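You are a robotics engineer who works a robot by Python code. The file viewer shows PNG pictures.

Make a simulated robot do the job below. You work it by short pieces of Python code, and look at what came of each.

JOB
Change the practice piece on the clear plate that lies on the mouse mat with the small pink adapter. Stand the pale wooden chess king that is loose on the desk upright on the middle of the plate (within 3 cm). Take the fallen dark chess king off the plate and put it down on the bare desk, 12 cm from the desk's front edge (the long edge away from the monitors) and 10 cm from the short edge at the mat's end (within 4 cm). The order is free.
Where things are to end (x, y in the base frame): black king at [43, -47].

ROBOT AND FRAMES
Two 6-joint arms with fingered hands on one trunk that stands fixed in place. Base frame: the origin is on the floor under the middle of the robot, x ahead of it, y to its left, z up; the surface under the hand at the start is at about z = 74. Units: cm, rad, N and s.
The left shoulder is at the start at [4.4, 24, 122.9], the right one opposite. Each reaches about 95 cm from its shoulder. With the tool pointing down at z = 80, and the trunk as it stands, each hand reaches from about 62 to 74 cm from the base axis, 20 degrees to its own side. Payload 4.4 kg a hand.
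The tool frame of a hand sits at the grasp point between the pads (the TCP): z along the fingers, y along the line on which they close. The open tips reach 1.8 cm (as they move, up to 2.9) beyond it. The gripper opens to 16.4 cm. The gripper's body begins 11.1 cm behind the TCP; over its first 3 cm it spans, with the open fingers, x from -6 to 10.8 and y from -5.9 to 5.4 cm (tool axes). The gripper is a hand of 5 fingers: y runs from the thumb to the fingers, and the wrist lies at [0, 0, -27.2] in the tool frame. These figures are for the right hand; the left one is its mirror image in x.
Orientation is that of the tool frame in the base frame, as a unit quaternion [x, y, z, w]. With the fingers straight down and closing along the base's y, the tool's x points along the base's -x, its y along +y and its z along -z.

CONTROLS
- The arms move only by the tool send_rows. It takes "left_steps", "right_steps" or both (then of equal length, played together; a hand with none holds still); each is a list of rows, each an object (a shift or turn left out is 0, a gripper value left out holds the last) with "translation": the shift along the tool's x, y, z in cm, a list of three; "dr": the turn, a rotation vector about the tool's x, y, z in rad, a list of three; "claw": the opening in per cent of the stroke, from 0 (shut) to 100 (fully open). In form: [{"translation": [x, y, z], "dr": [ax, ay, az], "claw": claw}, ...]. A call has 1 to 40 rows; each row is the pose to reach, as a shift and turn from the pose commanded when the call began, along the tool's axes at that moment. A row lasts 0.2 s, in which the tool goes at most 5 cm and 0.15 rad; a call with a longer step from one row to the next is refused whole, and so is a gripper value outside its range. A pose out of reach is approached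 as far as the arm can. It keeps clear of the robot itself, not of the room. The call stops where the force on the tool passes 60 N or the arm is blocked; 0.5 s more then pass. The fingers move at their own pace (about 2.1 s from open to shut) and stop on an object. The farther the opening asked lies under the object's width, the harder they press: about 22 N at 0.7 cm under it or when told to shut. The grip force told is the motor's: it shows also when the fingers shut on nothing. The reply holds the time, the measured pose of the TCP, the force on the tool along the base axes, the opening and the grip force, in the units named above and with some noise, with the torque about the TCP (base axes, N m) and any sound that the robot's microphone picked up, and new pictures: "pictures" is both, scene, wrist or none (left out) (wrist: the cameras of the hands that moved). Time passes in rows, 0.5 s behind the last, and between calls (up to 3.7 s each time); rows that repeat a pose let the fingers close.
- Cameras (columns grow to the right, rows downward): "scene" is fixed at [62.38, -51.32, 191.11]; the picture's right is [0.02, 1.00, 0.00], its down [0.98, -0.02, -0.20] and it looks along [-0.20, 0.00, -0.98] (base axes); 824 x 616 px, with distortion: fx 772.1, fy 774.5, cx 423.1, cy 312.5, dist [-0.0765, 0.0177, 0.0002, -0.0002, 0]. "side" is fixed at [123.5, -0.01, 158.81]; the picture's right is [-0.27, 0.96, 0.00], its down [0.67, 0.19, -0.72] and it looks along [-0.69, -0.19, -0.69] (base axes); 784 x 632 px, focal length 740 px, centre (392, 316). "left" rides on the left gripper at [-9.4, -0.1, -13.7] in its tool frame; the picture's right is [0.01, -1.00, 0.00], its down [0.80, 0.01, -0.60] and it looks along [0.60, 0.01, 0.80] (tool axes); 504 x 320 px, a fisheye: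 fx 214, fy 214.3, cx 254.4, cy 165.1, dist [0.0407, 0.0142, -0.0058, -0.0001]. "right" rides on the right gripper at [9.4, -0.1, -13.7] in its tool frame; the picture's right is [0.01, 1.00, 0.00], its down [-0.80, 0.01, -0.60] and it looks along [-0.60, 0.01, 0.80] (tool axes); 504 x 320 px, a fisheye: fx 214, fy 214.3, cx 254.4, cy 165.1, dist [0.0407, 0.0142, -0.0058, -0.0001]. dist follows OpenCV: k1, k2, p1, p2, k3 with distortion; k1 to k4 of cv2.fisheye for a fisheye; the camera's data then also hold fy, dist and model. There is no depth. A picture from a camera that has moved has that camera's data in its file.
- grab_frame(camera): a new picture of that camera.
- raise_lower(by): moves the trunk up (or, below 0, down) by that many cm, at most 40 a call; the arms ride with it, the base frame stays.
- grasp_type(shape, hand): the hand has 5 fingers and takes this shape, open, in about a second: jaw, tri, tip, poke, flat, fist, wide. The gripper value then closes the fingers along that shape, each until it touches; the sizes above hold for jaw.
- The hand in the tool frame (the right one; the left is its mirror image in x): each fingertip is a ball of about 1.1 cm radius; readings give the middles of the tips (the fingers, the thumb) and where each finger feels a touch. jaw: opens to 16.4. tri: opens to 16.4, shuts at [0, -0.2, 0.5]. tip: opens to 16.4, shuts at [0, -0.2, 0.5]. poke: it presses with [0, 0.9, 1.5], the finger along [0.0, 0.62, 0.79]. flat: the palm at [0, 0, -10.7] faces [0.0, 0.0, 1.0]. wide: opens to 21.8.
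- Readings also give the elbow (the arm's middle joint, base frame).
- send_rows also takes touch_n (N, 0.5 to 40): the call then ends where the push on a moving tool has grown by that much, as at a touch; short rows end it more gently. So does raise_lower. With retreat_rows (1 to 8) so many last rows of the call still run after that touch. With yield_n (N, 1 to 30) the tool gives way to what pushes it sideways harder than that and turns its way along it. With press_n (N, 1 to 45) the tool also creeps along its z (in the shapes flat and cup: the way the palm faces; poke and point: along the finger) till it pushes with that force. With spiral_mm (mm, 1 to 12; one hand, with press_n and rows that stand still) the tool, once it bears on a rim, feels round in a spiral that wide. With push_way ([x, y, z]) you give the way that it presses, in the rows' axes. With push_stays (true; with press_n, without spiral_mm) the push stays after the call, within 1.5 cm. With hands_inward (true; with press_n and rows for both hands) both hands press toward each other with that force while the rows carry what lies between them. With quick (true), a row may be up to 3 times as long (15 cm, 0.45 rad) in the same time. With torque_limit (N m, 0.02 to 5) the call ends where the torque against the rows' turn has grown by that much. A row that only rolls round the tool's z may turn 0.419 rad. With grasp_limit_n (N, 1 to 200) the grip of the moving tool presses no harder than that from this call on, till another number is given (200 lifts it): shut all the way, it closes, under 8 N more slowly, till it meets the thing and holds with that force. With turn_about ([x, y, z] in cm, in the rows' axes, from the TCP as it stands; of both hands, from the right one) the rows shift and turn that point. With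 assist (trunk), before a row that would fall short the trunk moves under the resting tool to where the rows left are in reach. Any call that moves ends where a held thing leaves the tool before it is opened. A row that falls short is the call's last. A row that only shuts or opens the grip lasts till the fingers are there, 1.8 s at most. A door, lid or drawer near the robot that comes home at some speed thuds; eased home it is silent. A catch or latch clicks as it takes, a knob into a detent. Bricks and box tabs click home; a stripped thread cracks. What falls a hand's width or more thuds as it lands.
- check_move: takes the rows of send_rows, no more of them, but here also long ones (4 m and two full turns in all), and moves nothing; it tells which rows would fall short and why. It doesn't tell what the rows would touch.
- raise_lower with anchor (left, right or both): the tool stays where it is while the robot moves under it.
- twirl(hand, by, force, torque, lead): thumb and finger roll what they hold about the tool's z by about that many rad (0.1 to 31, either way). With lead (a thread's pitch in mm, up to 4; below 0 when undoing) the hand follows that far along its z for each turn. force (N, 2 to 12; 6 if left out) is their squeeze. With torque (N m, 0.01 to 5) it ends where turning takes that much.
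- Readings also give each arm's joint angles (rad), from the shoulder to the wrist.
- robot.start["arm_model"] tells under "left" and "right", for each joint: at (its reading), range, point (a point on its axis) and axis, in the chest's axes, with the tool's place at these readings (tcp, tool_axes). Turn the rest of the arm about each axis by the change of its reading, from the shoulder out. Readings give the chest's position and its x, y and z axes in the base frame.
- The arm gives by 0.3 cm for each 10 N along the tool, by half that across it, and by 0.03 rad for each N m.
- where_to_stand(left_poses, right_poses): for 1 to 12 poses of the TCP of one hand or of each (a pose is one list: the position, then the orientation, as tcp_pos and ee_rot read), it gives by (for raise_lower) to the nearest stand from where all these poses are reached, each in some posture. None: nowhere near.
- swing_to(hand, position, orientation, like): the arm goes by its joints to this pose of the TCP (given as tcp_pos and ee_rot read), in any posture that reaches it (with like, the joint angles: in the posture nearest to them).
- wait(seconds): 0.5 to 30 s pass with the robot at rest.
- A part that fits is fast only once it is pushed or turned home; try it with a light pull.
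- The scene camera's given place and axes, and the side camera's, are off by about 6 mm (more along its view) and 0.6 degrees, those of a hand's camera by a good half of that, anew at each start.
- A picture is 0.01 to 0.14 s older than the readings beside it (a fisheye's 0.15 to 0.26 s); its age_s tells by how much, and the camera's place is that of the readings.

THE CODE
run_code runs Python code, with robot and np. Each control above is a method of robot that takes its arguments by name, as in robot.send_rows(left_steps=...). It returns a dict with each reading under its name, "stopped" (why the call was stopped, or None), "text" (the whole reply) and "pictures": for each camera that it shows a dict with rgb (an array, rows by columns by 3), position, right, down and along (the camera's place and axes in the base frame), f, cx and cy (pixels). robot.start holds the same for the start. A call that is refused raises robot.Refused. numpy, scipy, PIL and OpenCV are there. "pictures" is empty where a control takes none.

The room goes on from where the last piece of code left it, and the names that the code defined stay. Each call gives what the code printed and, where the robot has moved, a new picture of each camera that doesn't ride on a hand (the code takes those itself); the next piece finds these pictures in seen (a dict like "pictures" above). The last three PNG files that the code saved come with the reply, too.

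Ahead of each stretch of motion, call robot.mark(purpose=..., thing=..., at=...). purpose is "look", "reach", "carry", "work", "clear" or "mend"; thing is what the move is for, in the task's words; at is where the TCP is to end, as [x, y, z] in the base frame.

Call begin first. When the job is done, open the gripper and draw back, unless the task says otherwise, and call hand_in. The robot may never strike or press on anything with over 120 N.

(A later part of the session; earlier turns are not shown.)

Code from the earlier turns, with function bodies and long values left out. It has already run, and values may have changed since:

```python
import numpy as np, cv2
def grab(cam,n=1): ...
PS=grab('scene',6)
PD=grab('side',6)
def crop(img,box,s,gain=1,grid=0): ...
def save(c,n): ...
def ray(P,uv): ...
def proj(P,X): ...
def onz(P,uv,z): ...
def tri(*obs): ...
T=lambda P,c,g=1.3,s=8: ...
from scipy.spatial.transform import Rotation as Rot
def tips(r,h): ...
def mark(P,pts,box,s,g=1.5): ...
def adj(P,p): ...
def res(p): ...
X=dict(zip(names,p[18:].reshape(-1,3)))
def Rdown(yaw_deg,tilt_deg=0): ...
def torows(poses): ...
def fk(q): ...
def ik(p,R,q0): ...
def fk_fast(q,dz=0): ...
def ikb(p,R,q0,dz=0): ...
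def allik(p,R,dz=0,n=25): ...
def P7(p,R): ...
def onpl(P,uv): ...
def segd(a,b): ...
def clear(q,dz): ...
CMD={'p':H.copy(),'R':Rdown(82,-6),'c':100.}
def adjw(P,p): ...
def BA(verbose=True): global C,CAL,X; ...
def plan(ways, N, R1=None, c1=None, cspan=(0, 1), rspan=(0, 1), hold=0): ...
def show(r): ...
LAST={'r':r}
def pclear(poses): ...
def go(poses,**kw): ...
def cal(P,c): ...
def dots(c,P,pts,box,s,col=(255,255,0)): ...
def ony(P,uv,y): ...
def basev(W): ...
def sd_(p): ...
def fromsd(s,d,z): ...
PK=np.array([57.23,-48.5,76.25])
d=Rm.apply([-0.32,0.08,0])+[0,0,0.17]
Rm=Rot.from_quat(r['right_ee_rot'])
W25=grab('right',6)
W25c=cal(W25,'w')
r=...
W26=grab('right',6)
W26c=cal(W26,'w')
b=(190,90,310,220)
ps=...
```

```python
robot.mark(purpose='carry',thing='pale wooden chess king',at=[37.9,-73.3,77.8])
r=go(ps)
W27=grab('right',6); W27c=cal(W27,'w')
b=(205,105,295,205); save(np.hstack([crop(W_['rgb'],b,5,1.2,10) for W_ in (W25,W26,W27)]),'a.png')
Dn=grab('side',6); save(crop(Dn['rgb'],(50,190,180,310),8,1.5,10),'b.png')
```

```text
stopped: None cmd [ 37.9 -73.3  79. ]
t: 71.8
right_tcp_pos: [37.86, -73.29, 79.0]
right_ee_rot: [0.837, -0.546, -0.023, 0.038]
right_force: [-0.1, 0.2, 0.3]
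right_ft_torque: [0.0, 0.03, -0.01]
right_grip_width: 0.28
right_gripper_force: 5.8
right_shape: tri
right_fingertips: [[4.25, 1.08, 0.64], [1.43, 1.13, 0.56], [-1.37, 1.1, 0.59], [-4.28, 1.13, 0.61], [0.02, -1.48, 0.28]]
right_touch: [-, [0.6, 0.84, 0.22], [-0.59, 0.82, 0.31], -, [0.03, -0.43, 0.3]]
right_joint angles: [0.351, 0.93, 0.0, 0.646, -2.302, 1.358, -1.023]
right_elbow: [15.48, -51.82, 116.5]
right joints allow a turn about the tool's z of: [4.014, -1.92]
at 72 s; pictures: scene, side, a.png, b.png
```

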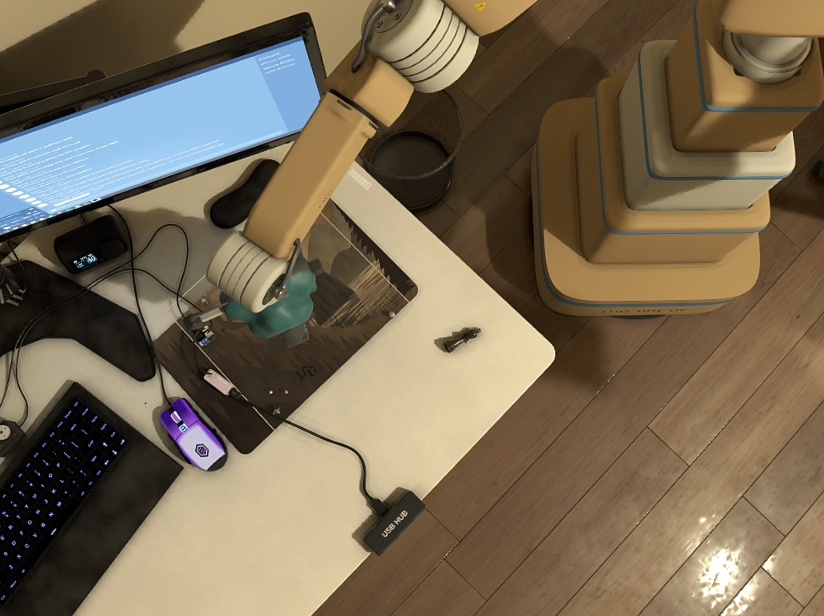

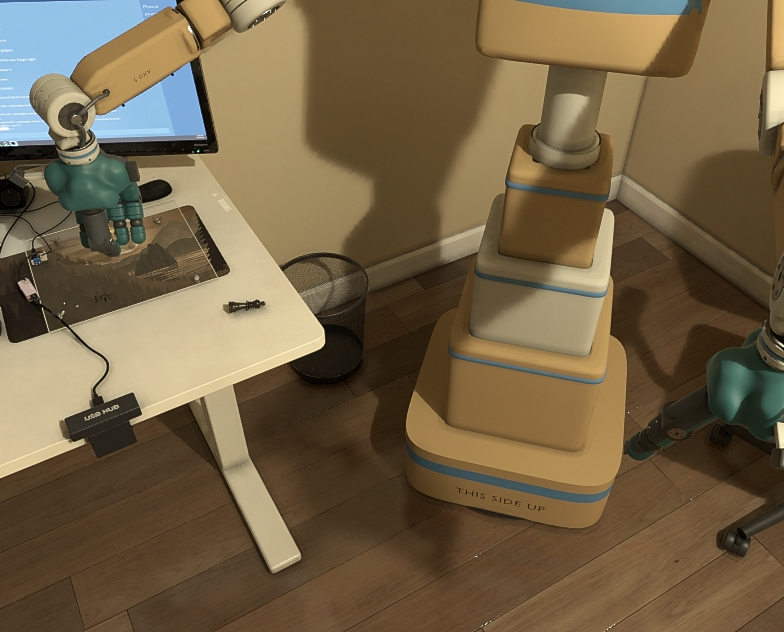

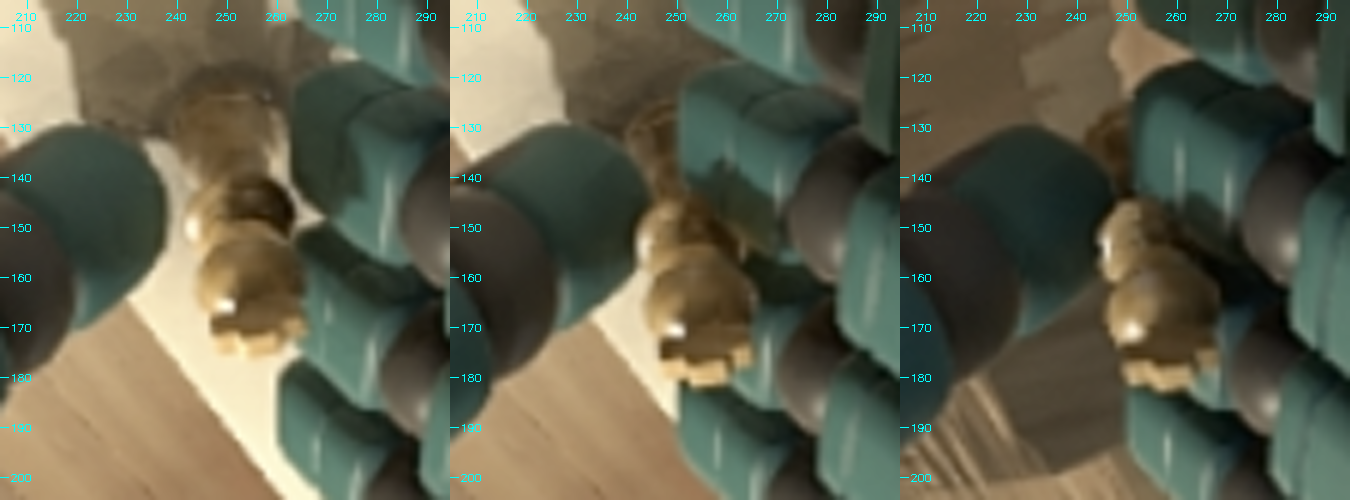

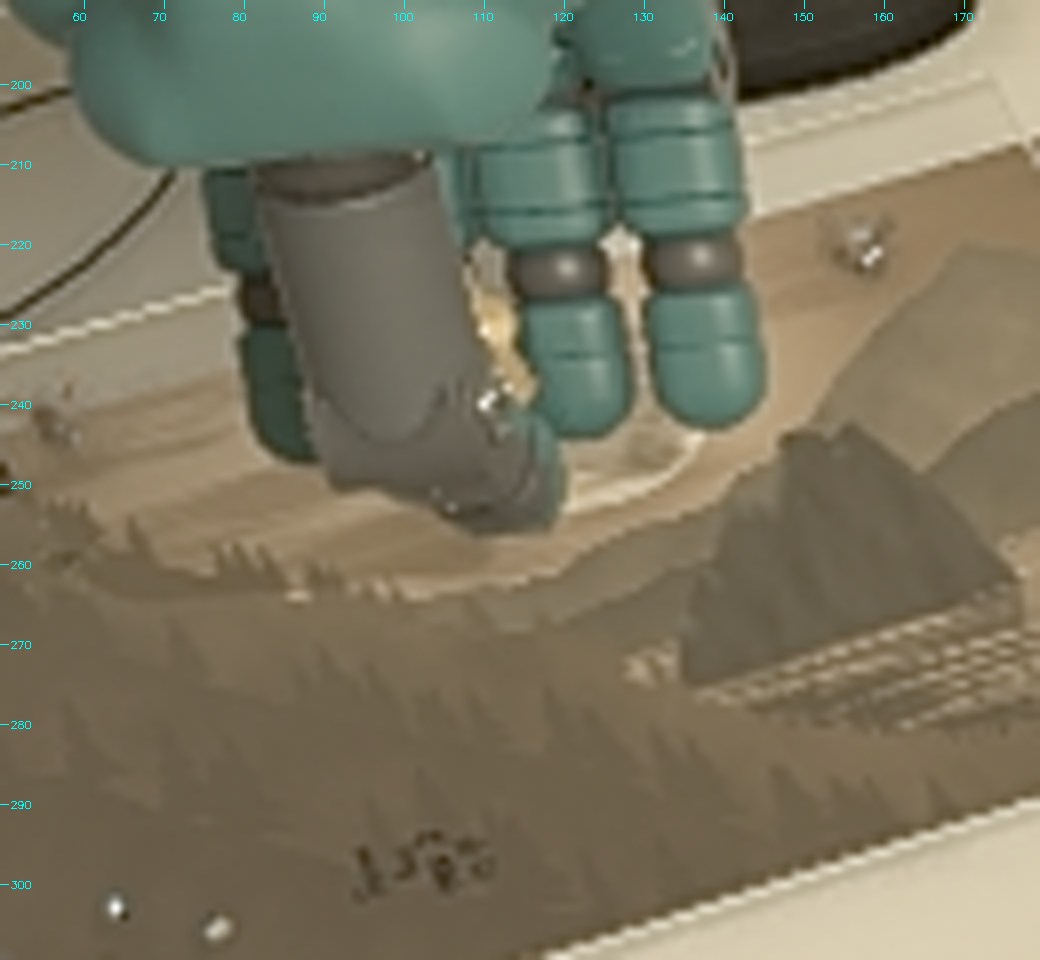

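```python
r=go([(np.array([37.9,-73.3,z]),CMD['R'],0) for z in (78.7,78.4,78.15,77.98,77.85,77.74,77.64,77.55,77.46,77.38,77.3)],touch_n=2)
W28=grab('right',6); W28c=cal(W28,'w')
b=(205,105,295,205); save(np.hstack([crop(W_['rgb'],b,5,1.4,10) for W_ in (W25,W27,W28)]),'a.png')
```

```text
stopped: stopped in row 9 (right hand): the force on the tool changed by as much as was asked; the commanded pose now lies on the row's line, as far along as the tool got cmd [ 37.92 -73.33  77.63]
t: 74.2
right_tcp_pos: [37.92, -73.33, 77.63]
right_ee_rot: [0.836, -0.547, -0.023, 0.037]
right_force: [-0.2, -0.2, 1.8]
right_ft_torque: [0.0, 0.0, 0.03]
right_grip_width: 0.28
right_gripper_force: 6.4
right_shape: tri
right_fingertips: [[4.25, 1.08, 0.64], [1.43, 1.13, 0.56], [-1.37, 1.1, 0.59], [-4.28, 1.13, 0.61], [0.02, -1.48, 0.28]]
right_touch: [-, [0.66, 0.78, 0.22], [-0.58, 0.8, 0.41], -, [0.01, -0.36, 0.26]]
right_joint angles: [0.4, 0.906, 0.0, 0.536, -2.33, 1.309, -1.07]
right_elbow: [17.06, -50.92, 116.76]
right joints allow a turn about the tool's z of: [4.014, -1.92]
stopped in row 9 (right hand): the force on the tool changed by as much as was asked; the commanded pose now lies on the row's line, as far along as the tool got
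at 74 s; pictures: scene, side, a.png
```

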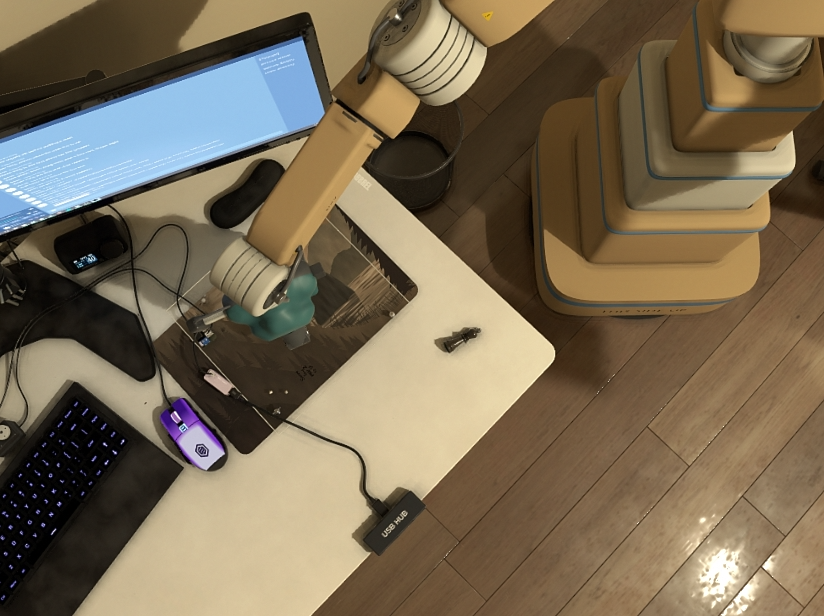

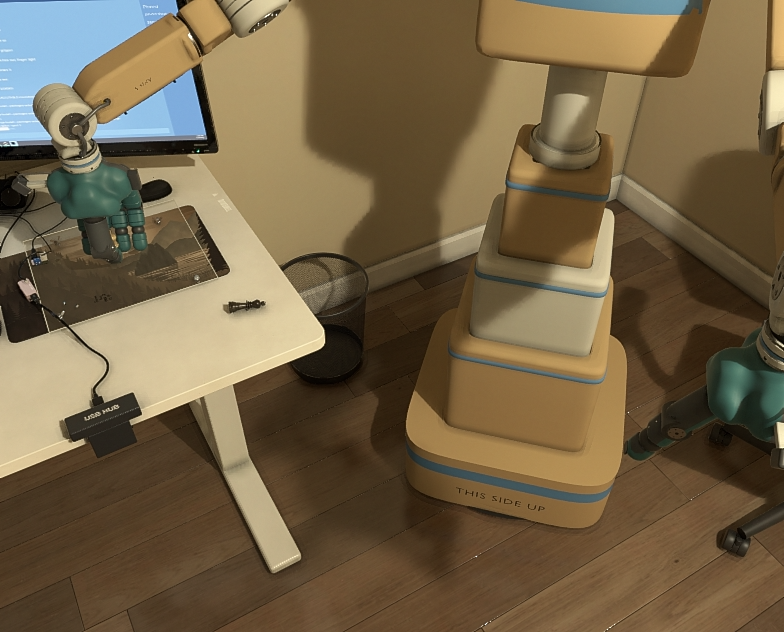

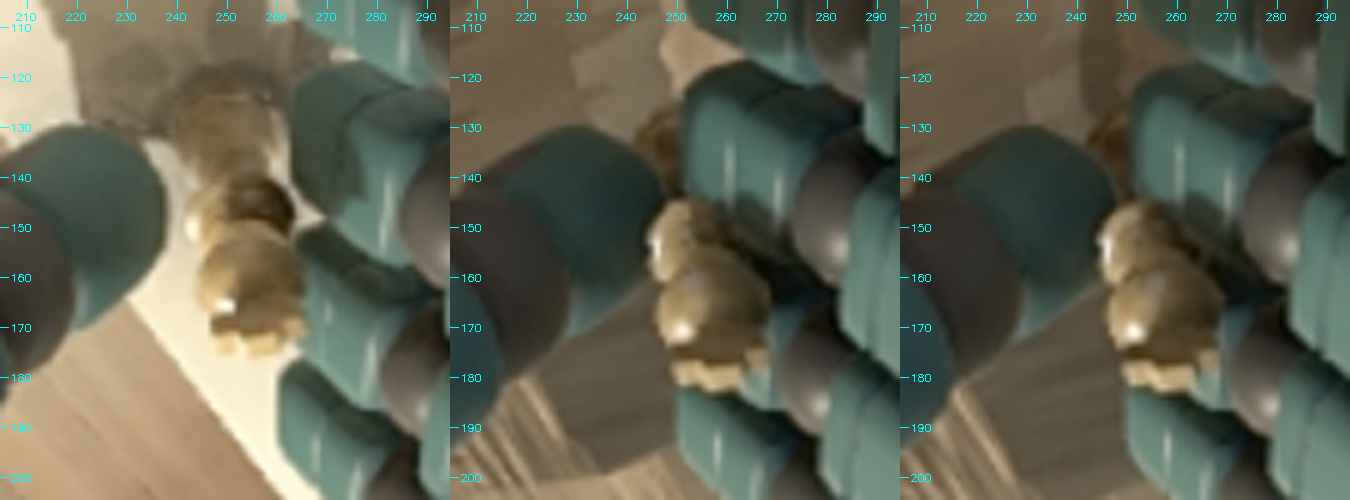

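```python
robot.mark(purpose='clear',thing='pale wooden chess king',at=[46,-60,92])
r=go([(CMD['p'],CMD['R'],c) for c in (4,9,18,32)])
W29=grab('right',6); W29c=cal(W29,'w')
b=(190,90,310,220); save(dots(crop(W29['rgb'],b,7,1.3,10),W29c,[[37.7,-73.4,z] for z in (75.07,78.15,79.8,81.15)],b,7,(255,0,0)),'a.png')
CP=np.array(r['chest position']); CA=np.array(r['chest axes']).T
q=np.array(r['right_joint angles']); P_,t_,_=fk_fast(q); print('fk err',t_-r['right_tcp_pos'],P_[3]-r['right_elbow'],'clear now',clear(q,0))
CP=CP-(t_-np.array(r['right_tcp_pos']))
p0=CMD['p']
ps=plan([(p0[0],p0[1],86),(p0[0]+1,p0[1]+1,88),(48,-58,93)],16,R1=Rdown(114,-20),rspan=(0.02,.35))
q_=q.copy()
for p,R_,c in ps:
    q_,e=ikb(p,R_,q_); k=R_.inv().apply(np.array([37.7,-73.4,81.15])-p); print(p,round(e,2),clear(q_,0).min().round(1),q_[[3,5]],'king top in tool',k)
print(robot.check_move(right_steps=torows(ps))['text'])
```

```text
stopped: None cmd [ 37.92 -73.33  77.63]
t: 76.6
right_tcp_pos: [37.88, -73.37, 77.64]
right_ee_rot: [0.836, -0.547, -0.023, 0.037]
right_force: [0.2, -0.3, 0.4]
right_mean force: [-0.21, -0.03, 0.53]
right_ft_torque: [0.02, 0.0, -0.01]
right_grip_width: 5.23
right_gripper_force: 0.0
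right_shape: tri
right_fingertips: [[4.36, 3.74, 0.67], [1.43, 3.75, 0.55], [-1.33, 3.67, 0.63], [-4.23, 3.7, 0.58], [-0.01, -4.0, 0.29]]
right_joint angles: [0.398, 0.906, 0.0, 0.541, -2.327, 1.309, -1.07]
right_elbow: [16.88, -51.03, 116.81]
right joints allow a turn about the tool's z of: [4.014, -1.92]
fk err [-0.27  0.    0.36] [ 0.23 -0.25 -0.38] clear now [12.73 10.99 22.11]
[ 37.92 -73.33  77.89] 0.0 11.4 [0.54 1.32] king top in tool [-0.02  0.51 -3.23]
[ 37.93 -73.32  78.64] 0.0 11.1 [0.57 1.35] king top in tool [-0.02  0.49 -2.47]
[ 37.95 -73.29  79.87] 0.0 11.3 [0.61 1.4 ] king top in tool [-0.    0.45 -1.23]
[ 38.05 -73.17  81.52] 0.0 11.6 [0.65 1.47] king top in tool [0.07 0.34 0.44]
[ 38.33 -72.79  83.48] 0.0 12.3 [0.68 1.55] king top in tool [0.3  0.23 2.46]
[ 38.97 -71.89  85.49] 0.0 13.5 [0.71 1.64] king top in tool [0.86 0.33 4.68]
[ 39.99 -70.39  87.2 ] 0.0 14.4 [0.76 1.72] king top in tool [1.82 1.05 6.82]
[ 41.22 -68.54  88.53] 0.0 14.8 [0.84 1.78] king top in tool [3.01 2.36 8.72]
[ 42.52 -66.56  89.61] 0.0 15.5 [0.89 1.84] king top in tool [ 4.29  3.86 10.4 ]
[ 43.79 -64.6   90.5 ] 0.0 16.4 [0.93 1.88] king top in tool [ 5.56  5.39 11.91]
[ 44.96 -62.77  91.25] 0.0 17.4 [0.96 1.92] king top in tool [ 6.76  6.84 13.24]
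[ 46.   -61.15  91.87] 0.0 18.3 [0.97 1.95] king top in tool [ 7.82  8.14 14.37]
[ 46.85 -59.82  92.36] 0.0 19.2 [0.98 1.97] king top in tool [ 8.69  9.21 15.28]
[ 47.48 -58.82  92.71] 0.0 19.9 [0.99 1.99] king top in tool [ 9.34 10.01 15.95]
[ 47.87 -58.21  92.93] 0.0 20.3 [0.99 2.  ] king top in tool [ 9.74 10.51 16.36]
[ 48. -58.  93.] 0.0 20.5 [0.99 2.  ] king top in tool [ 9.88 10.68 16.5 ]
every row is in reach
right fingertips at the last pose, as now bent (base frame): [[46.3, -63.4, 93.7], [45.1, -60.7, 93.7], [44.0, -58.2, 93.7], [42.8, -55.5, 93.7], [51.3, -56.5, 91.4]]
at 77 s; pictures: scene, side, a.png
```

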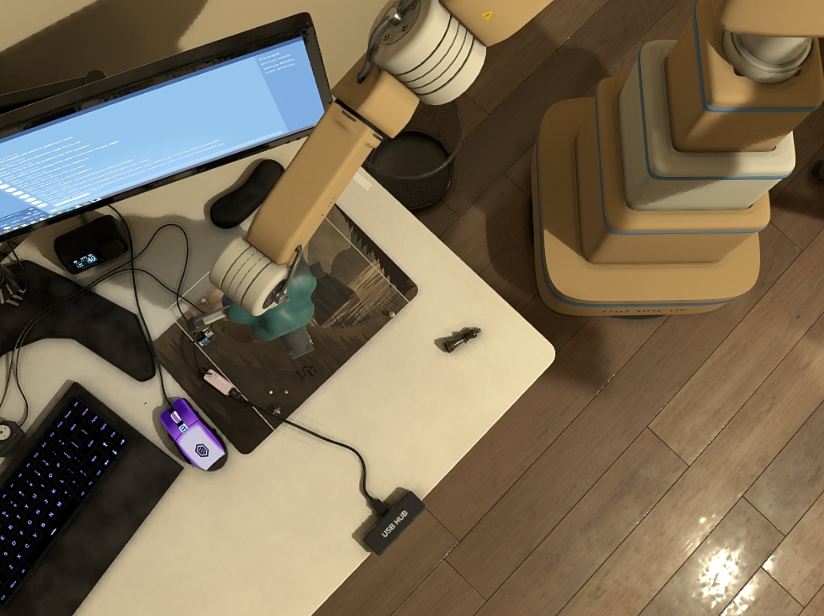

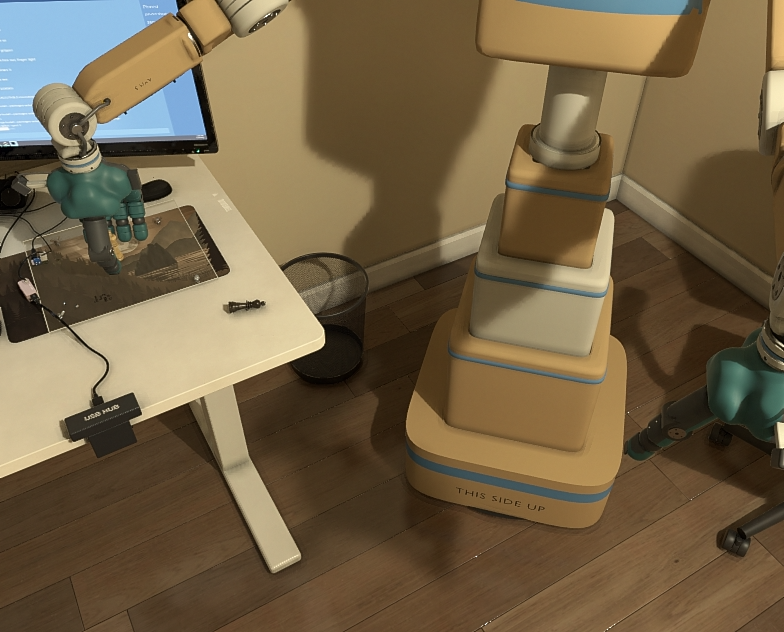

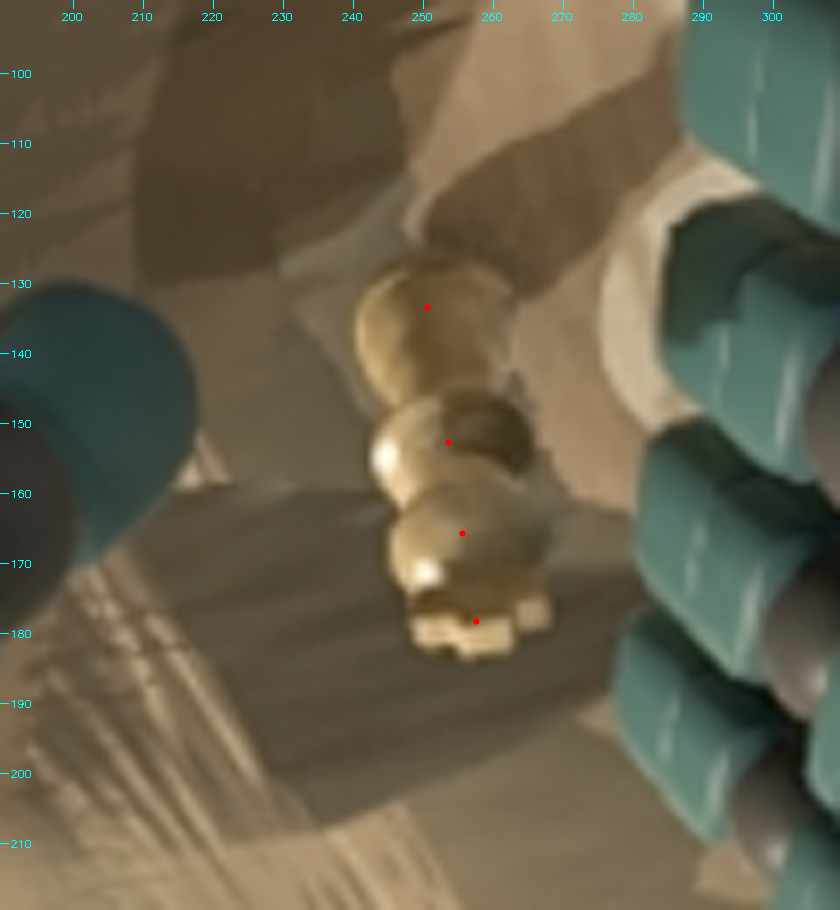

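```python
robot.mark(purpose='clear',thing='pale wooden chess king',at=[49,-59,91])
p0=CMD['p']
ps=plan([(p0[0],p0[1],86.5),(p0[0]+1,p0[1]+1,88),(49,-59,91)],16,R1=Rdown(114,-18),rspan=(0.01,.33),c1=100,cspan=(.35,.95))
m=pclear(ps); print(m); ck=robot.check_move(right_steps=torows(ps))['text']; print(ck)
if m[0]>10.3 and ck.startswith('every row'):
    r=go(ps)
Sf=cal(grab('scene',6),'s'); Df=cal(grab('side',6),'d')
cen=np.mean([X[k] for k in 'ABCD'],0); cen[2]=75.07
pts=[X[k] for k in 'ABCD']+[cen,[43,-47,74.9]]
b=(140,170,570,470); save(dots(crop(Sf['rgb'],b,3,1.3,20),Sf,pts,b,3,(255,0,0)),'a.png')
b=(0,180,340,400); save(dots(crop(Df['rgb'],b,4,1.3,20),Df,pts,b,4,(255,0,0)),'b.png')
df=np.abs(Sf['rgb']-PS['rgb']).mean(2); save(np.hstack([np.clip(df*4,0,255)[:, :600],np.clip(np.abs(Df['rgb']-PD['rgb']).mean(2)*4,0,255)[:616,:400]]),'c.png')
```

```text
(np.float64(11.3), np.float64(0.0), array([ 0.64,  0.74,  0.  ,  0.9 , -2.71,  1.9 , -0.71]))
every row is in reach
right fingertips at the last pose, as now bent (base frame): [[47.3, -64.4, 91.6], [46.1, -61.7, 91.6], [45.0, -59.2, 91.6], [43.8, -56.5, 91.6], [52.3, -57.4, 89.5]]
stopped: None cmd [ 49. -59.  91.]
t: 80.9
right_tcp_pos: [48.81, -59.01, 91.0]
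right_ee_rot: [0.829, -0.537, -0.087, 0.131]
right_force: [-0.6, 0.0, -0.2]
right_ft_torque: [-0.01, -0.02, 0.02]
right_grip_width: 16.39
right_gripper_force: 0.0
right_shape: tri
right_fingertips: [[4.29, 9.35, 0.73], [1.43, 9.27, 0.72], [-1.42, 9.27, 0.69], [-4.33, 9.29, 0.74], [0.0, -9.5, 0.47]]
right_joint angles: [0.623, 0.742, 0.0, 0.929, -2.697, 1.908, -0.705]
right_elbow: [24.35, -45.83, 116.71]
right joints allow a turn about the tool's z of: [3.665, -2.269]
at 81 s; pictures: scene, side, a.png, b.png, c.png
```

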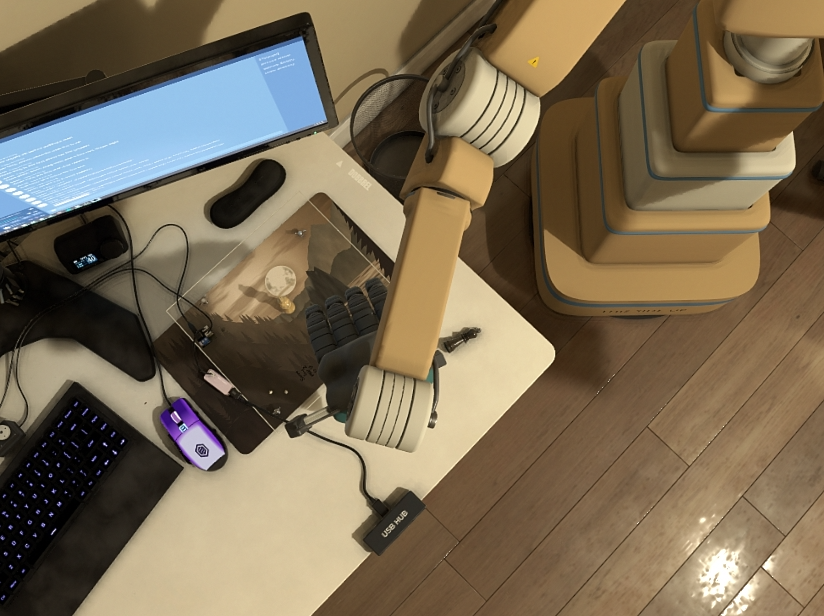

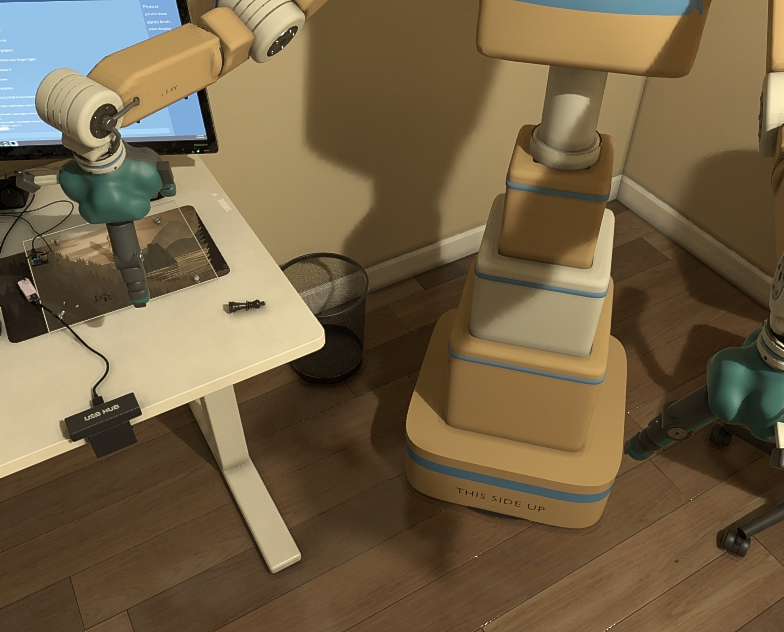

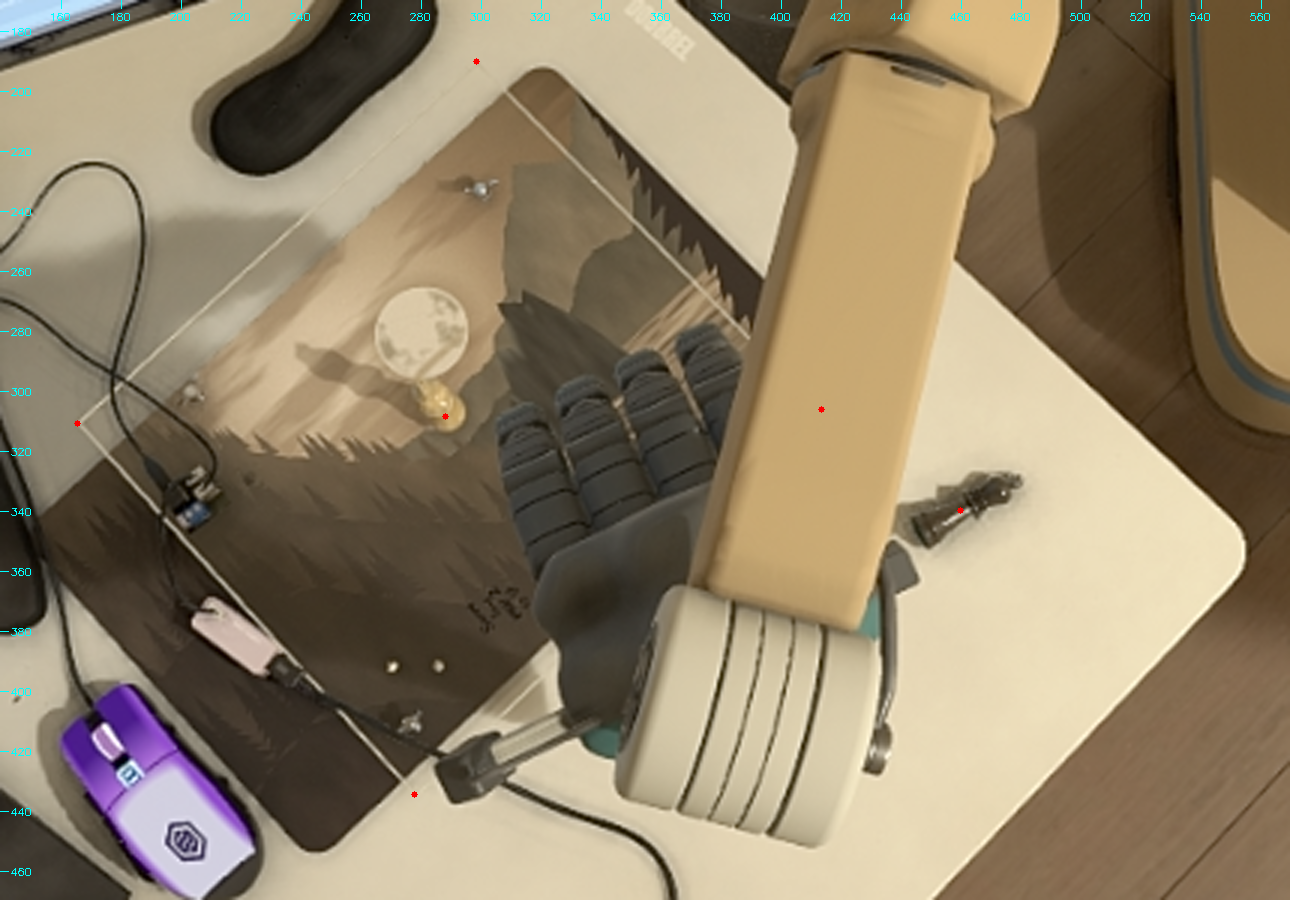

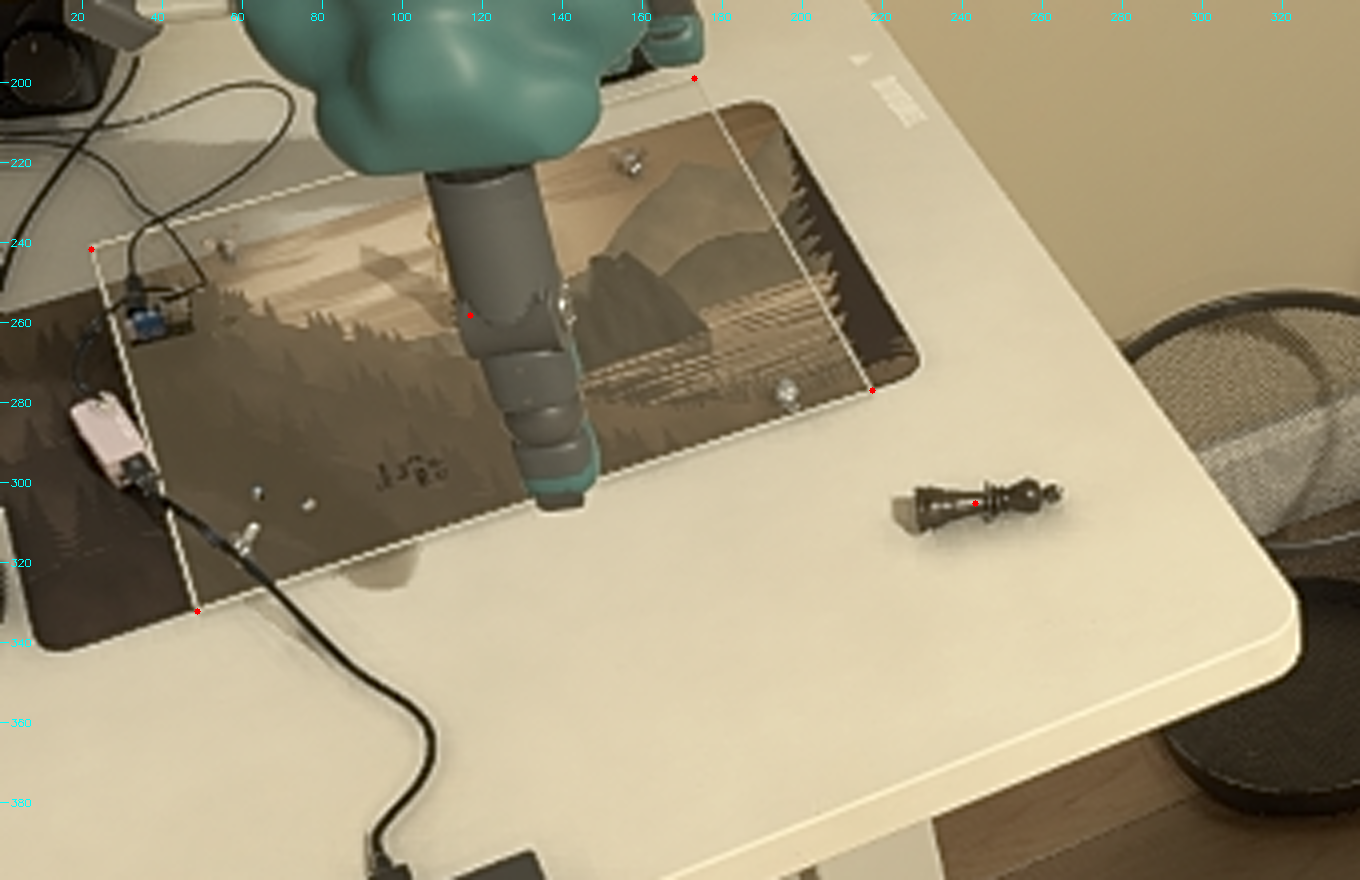

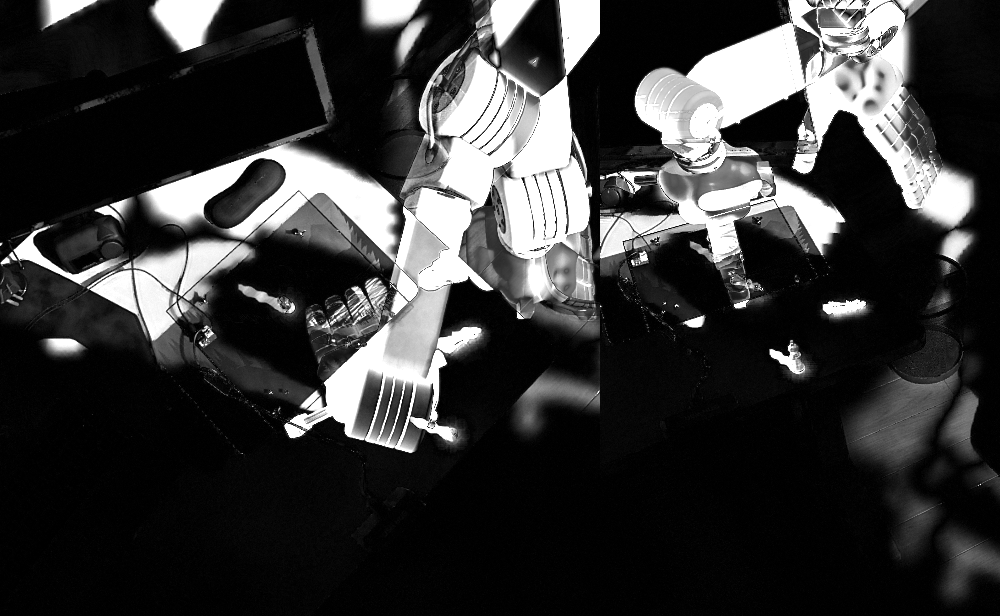

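Request:
hand_in()

```text
Handed in.
```

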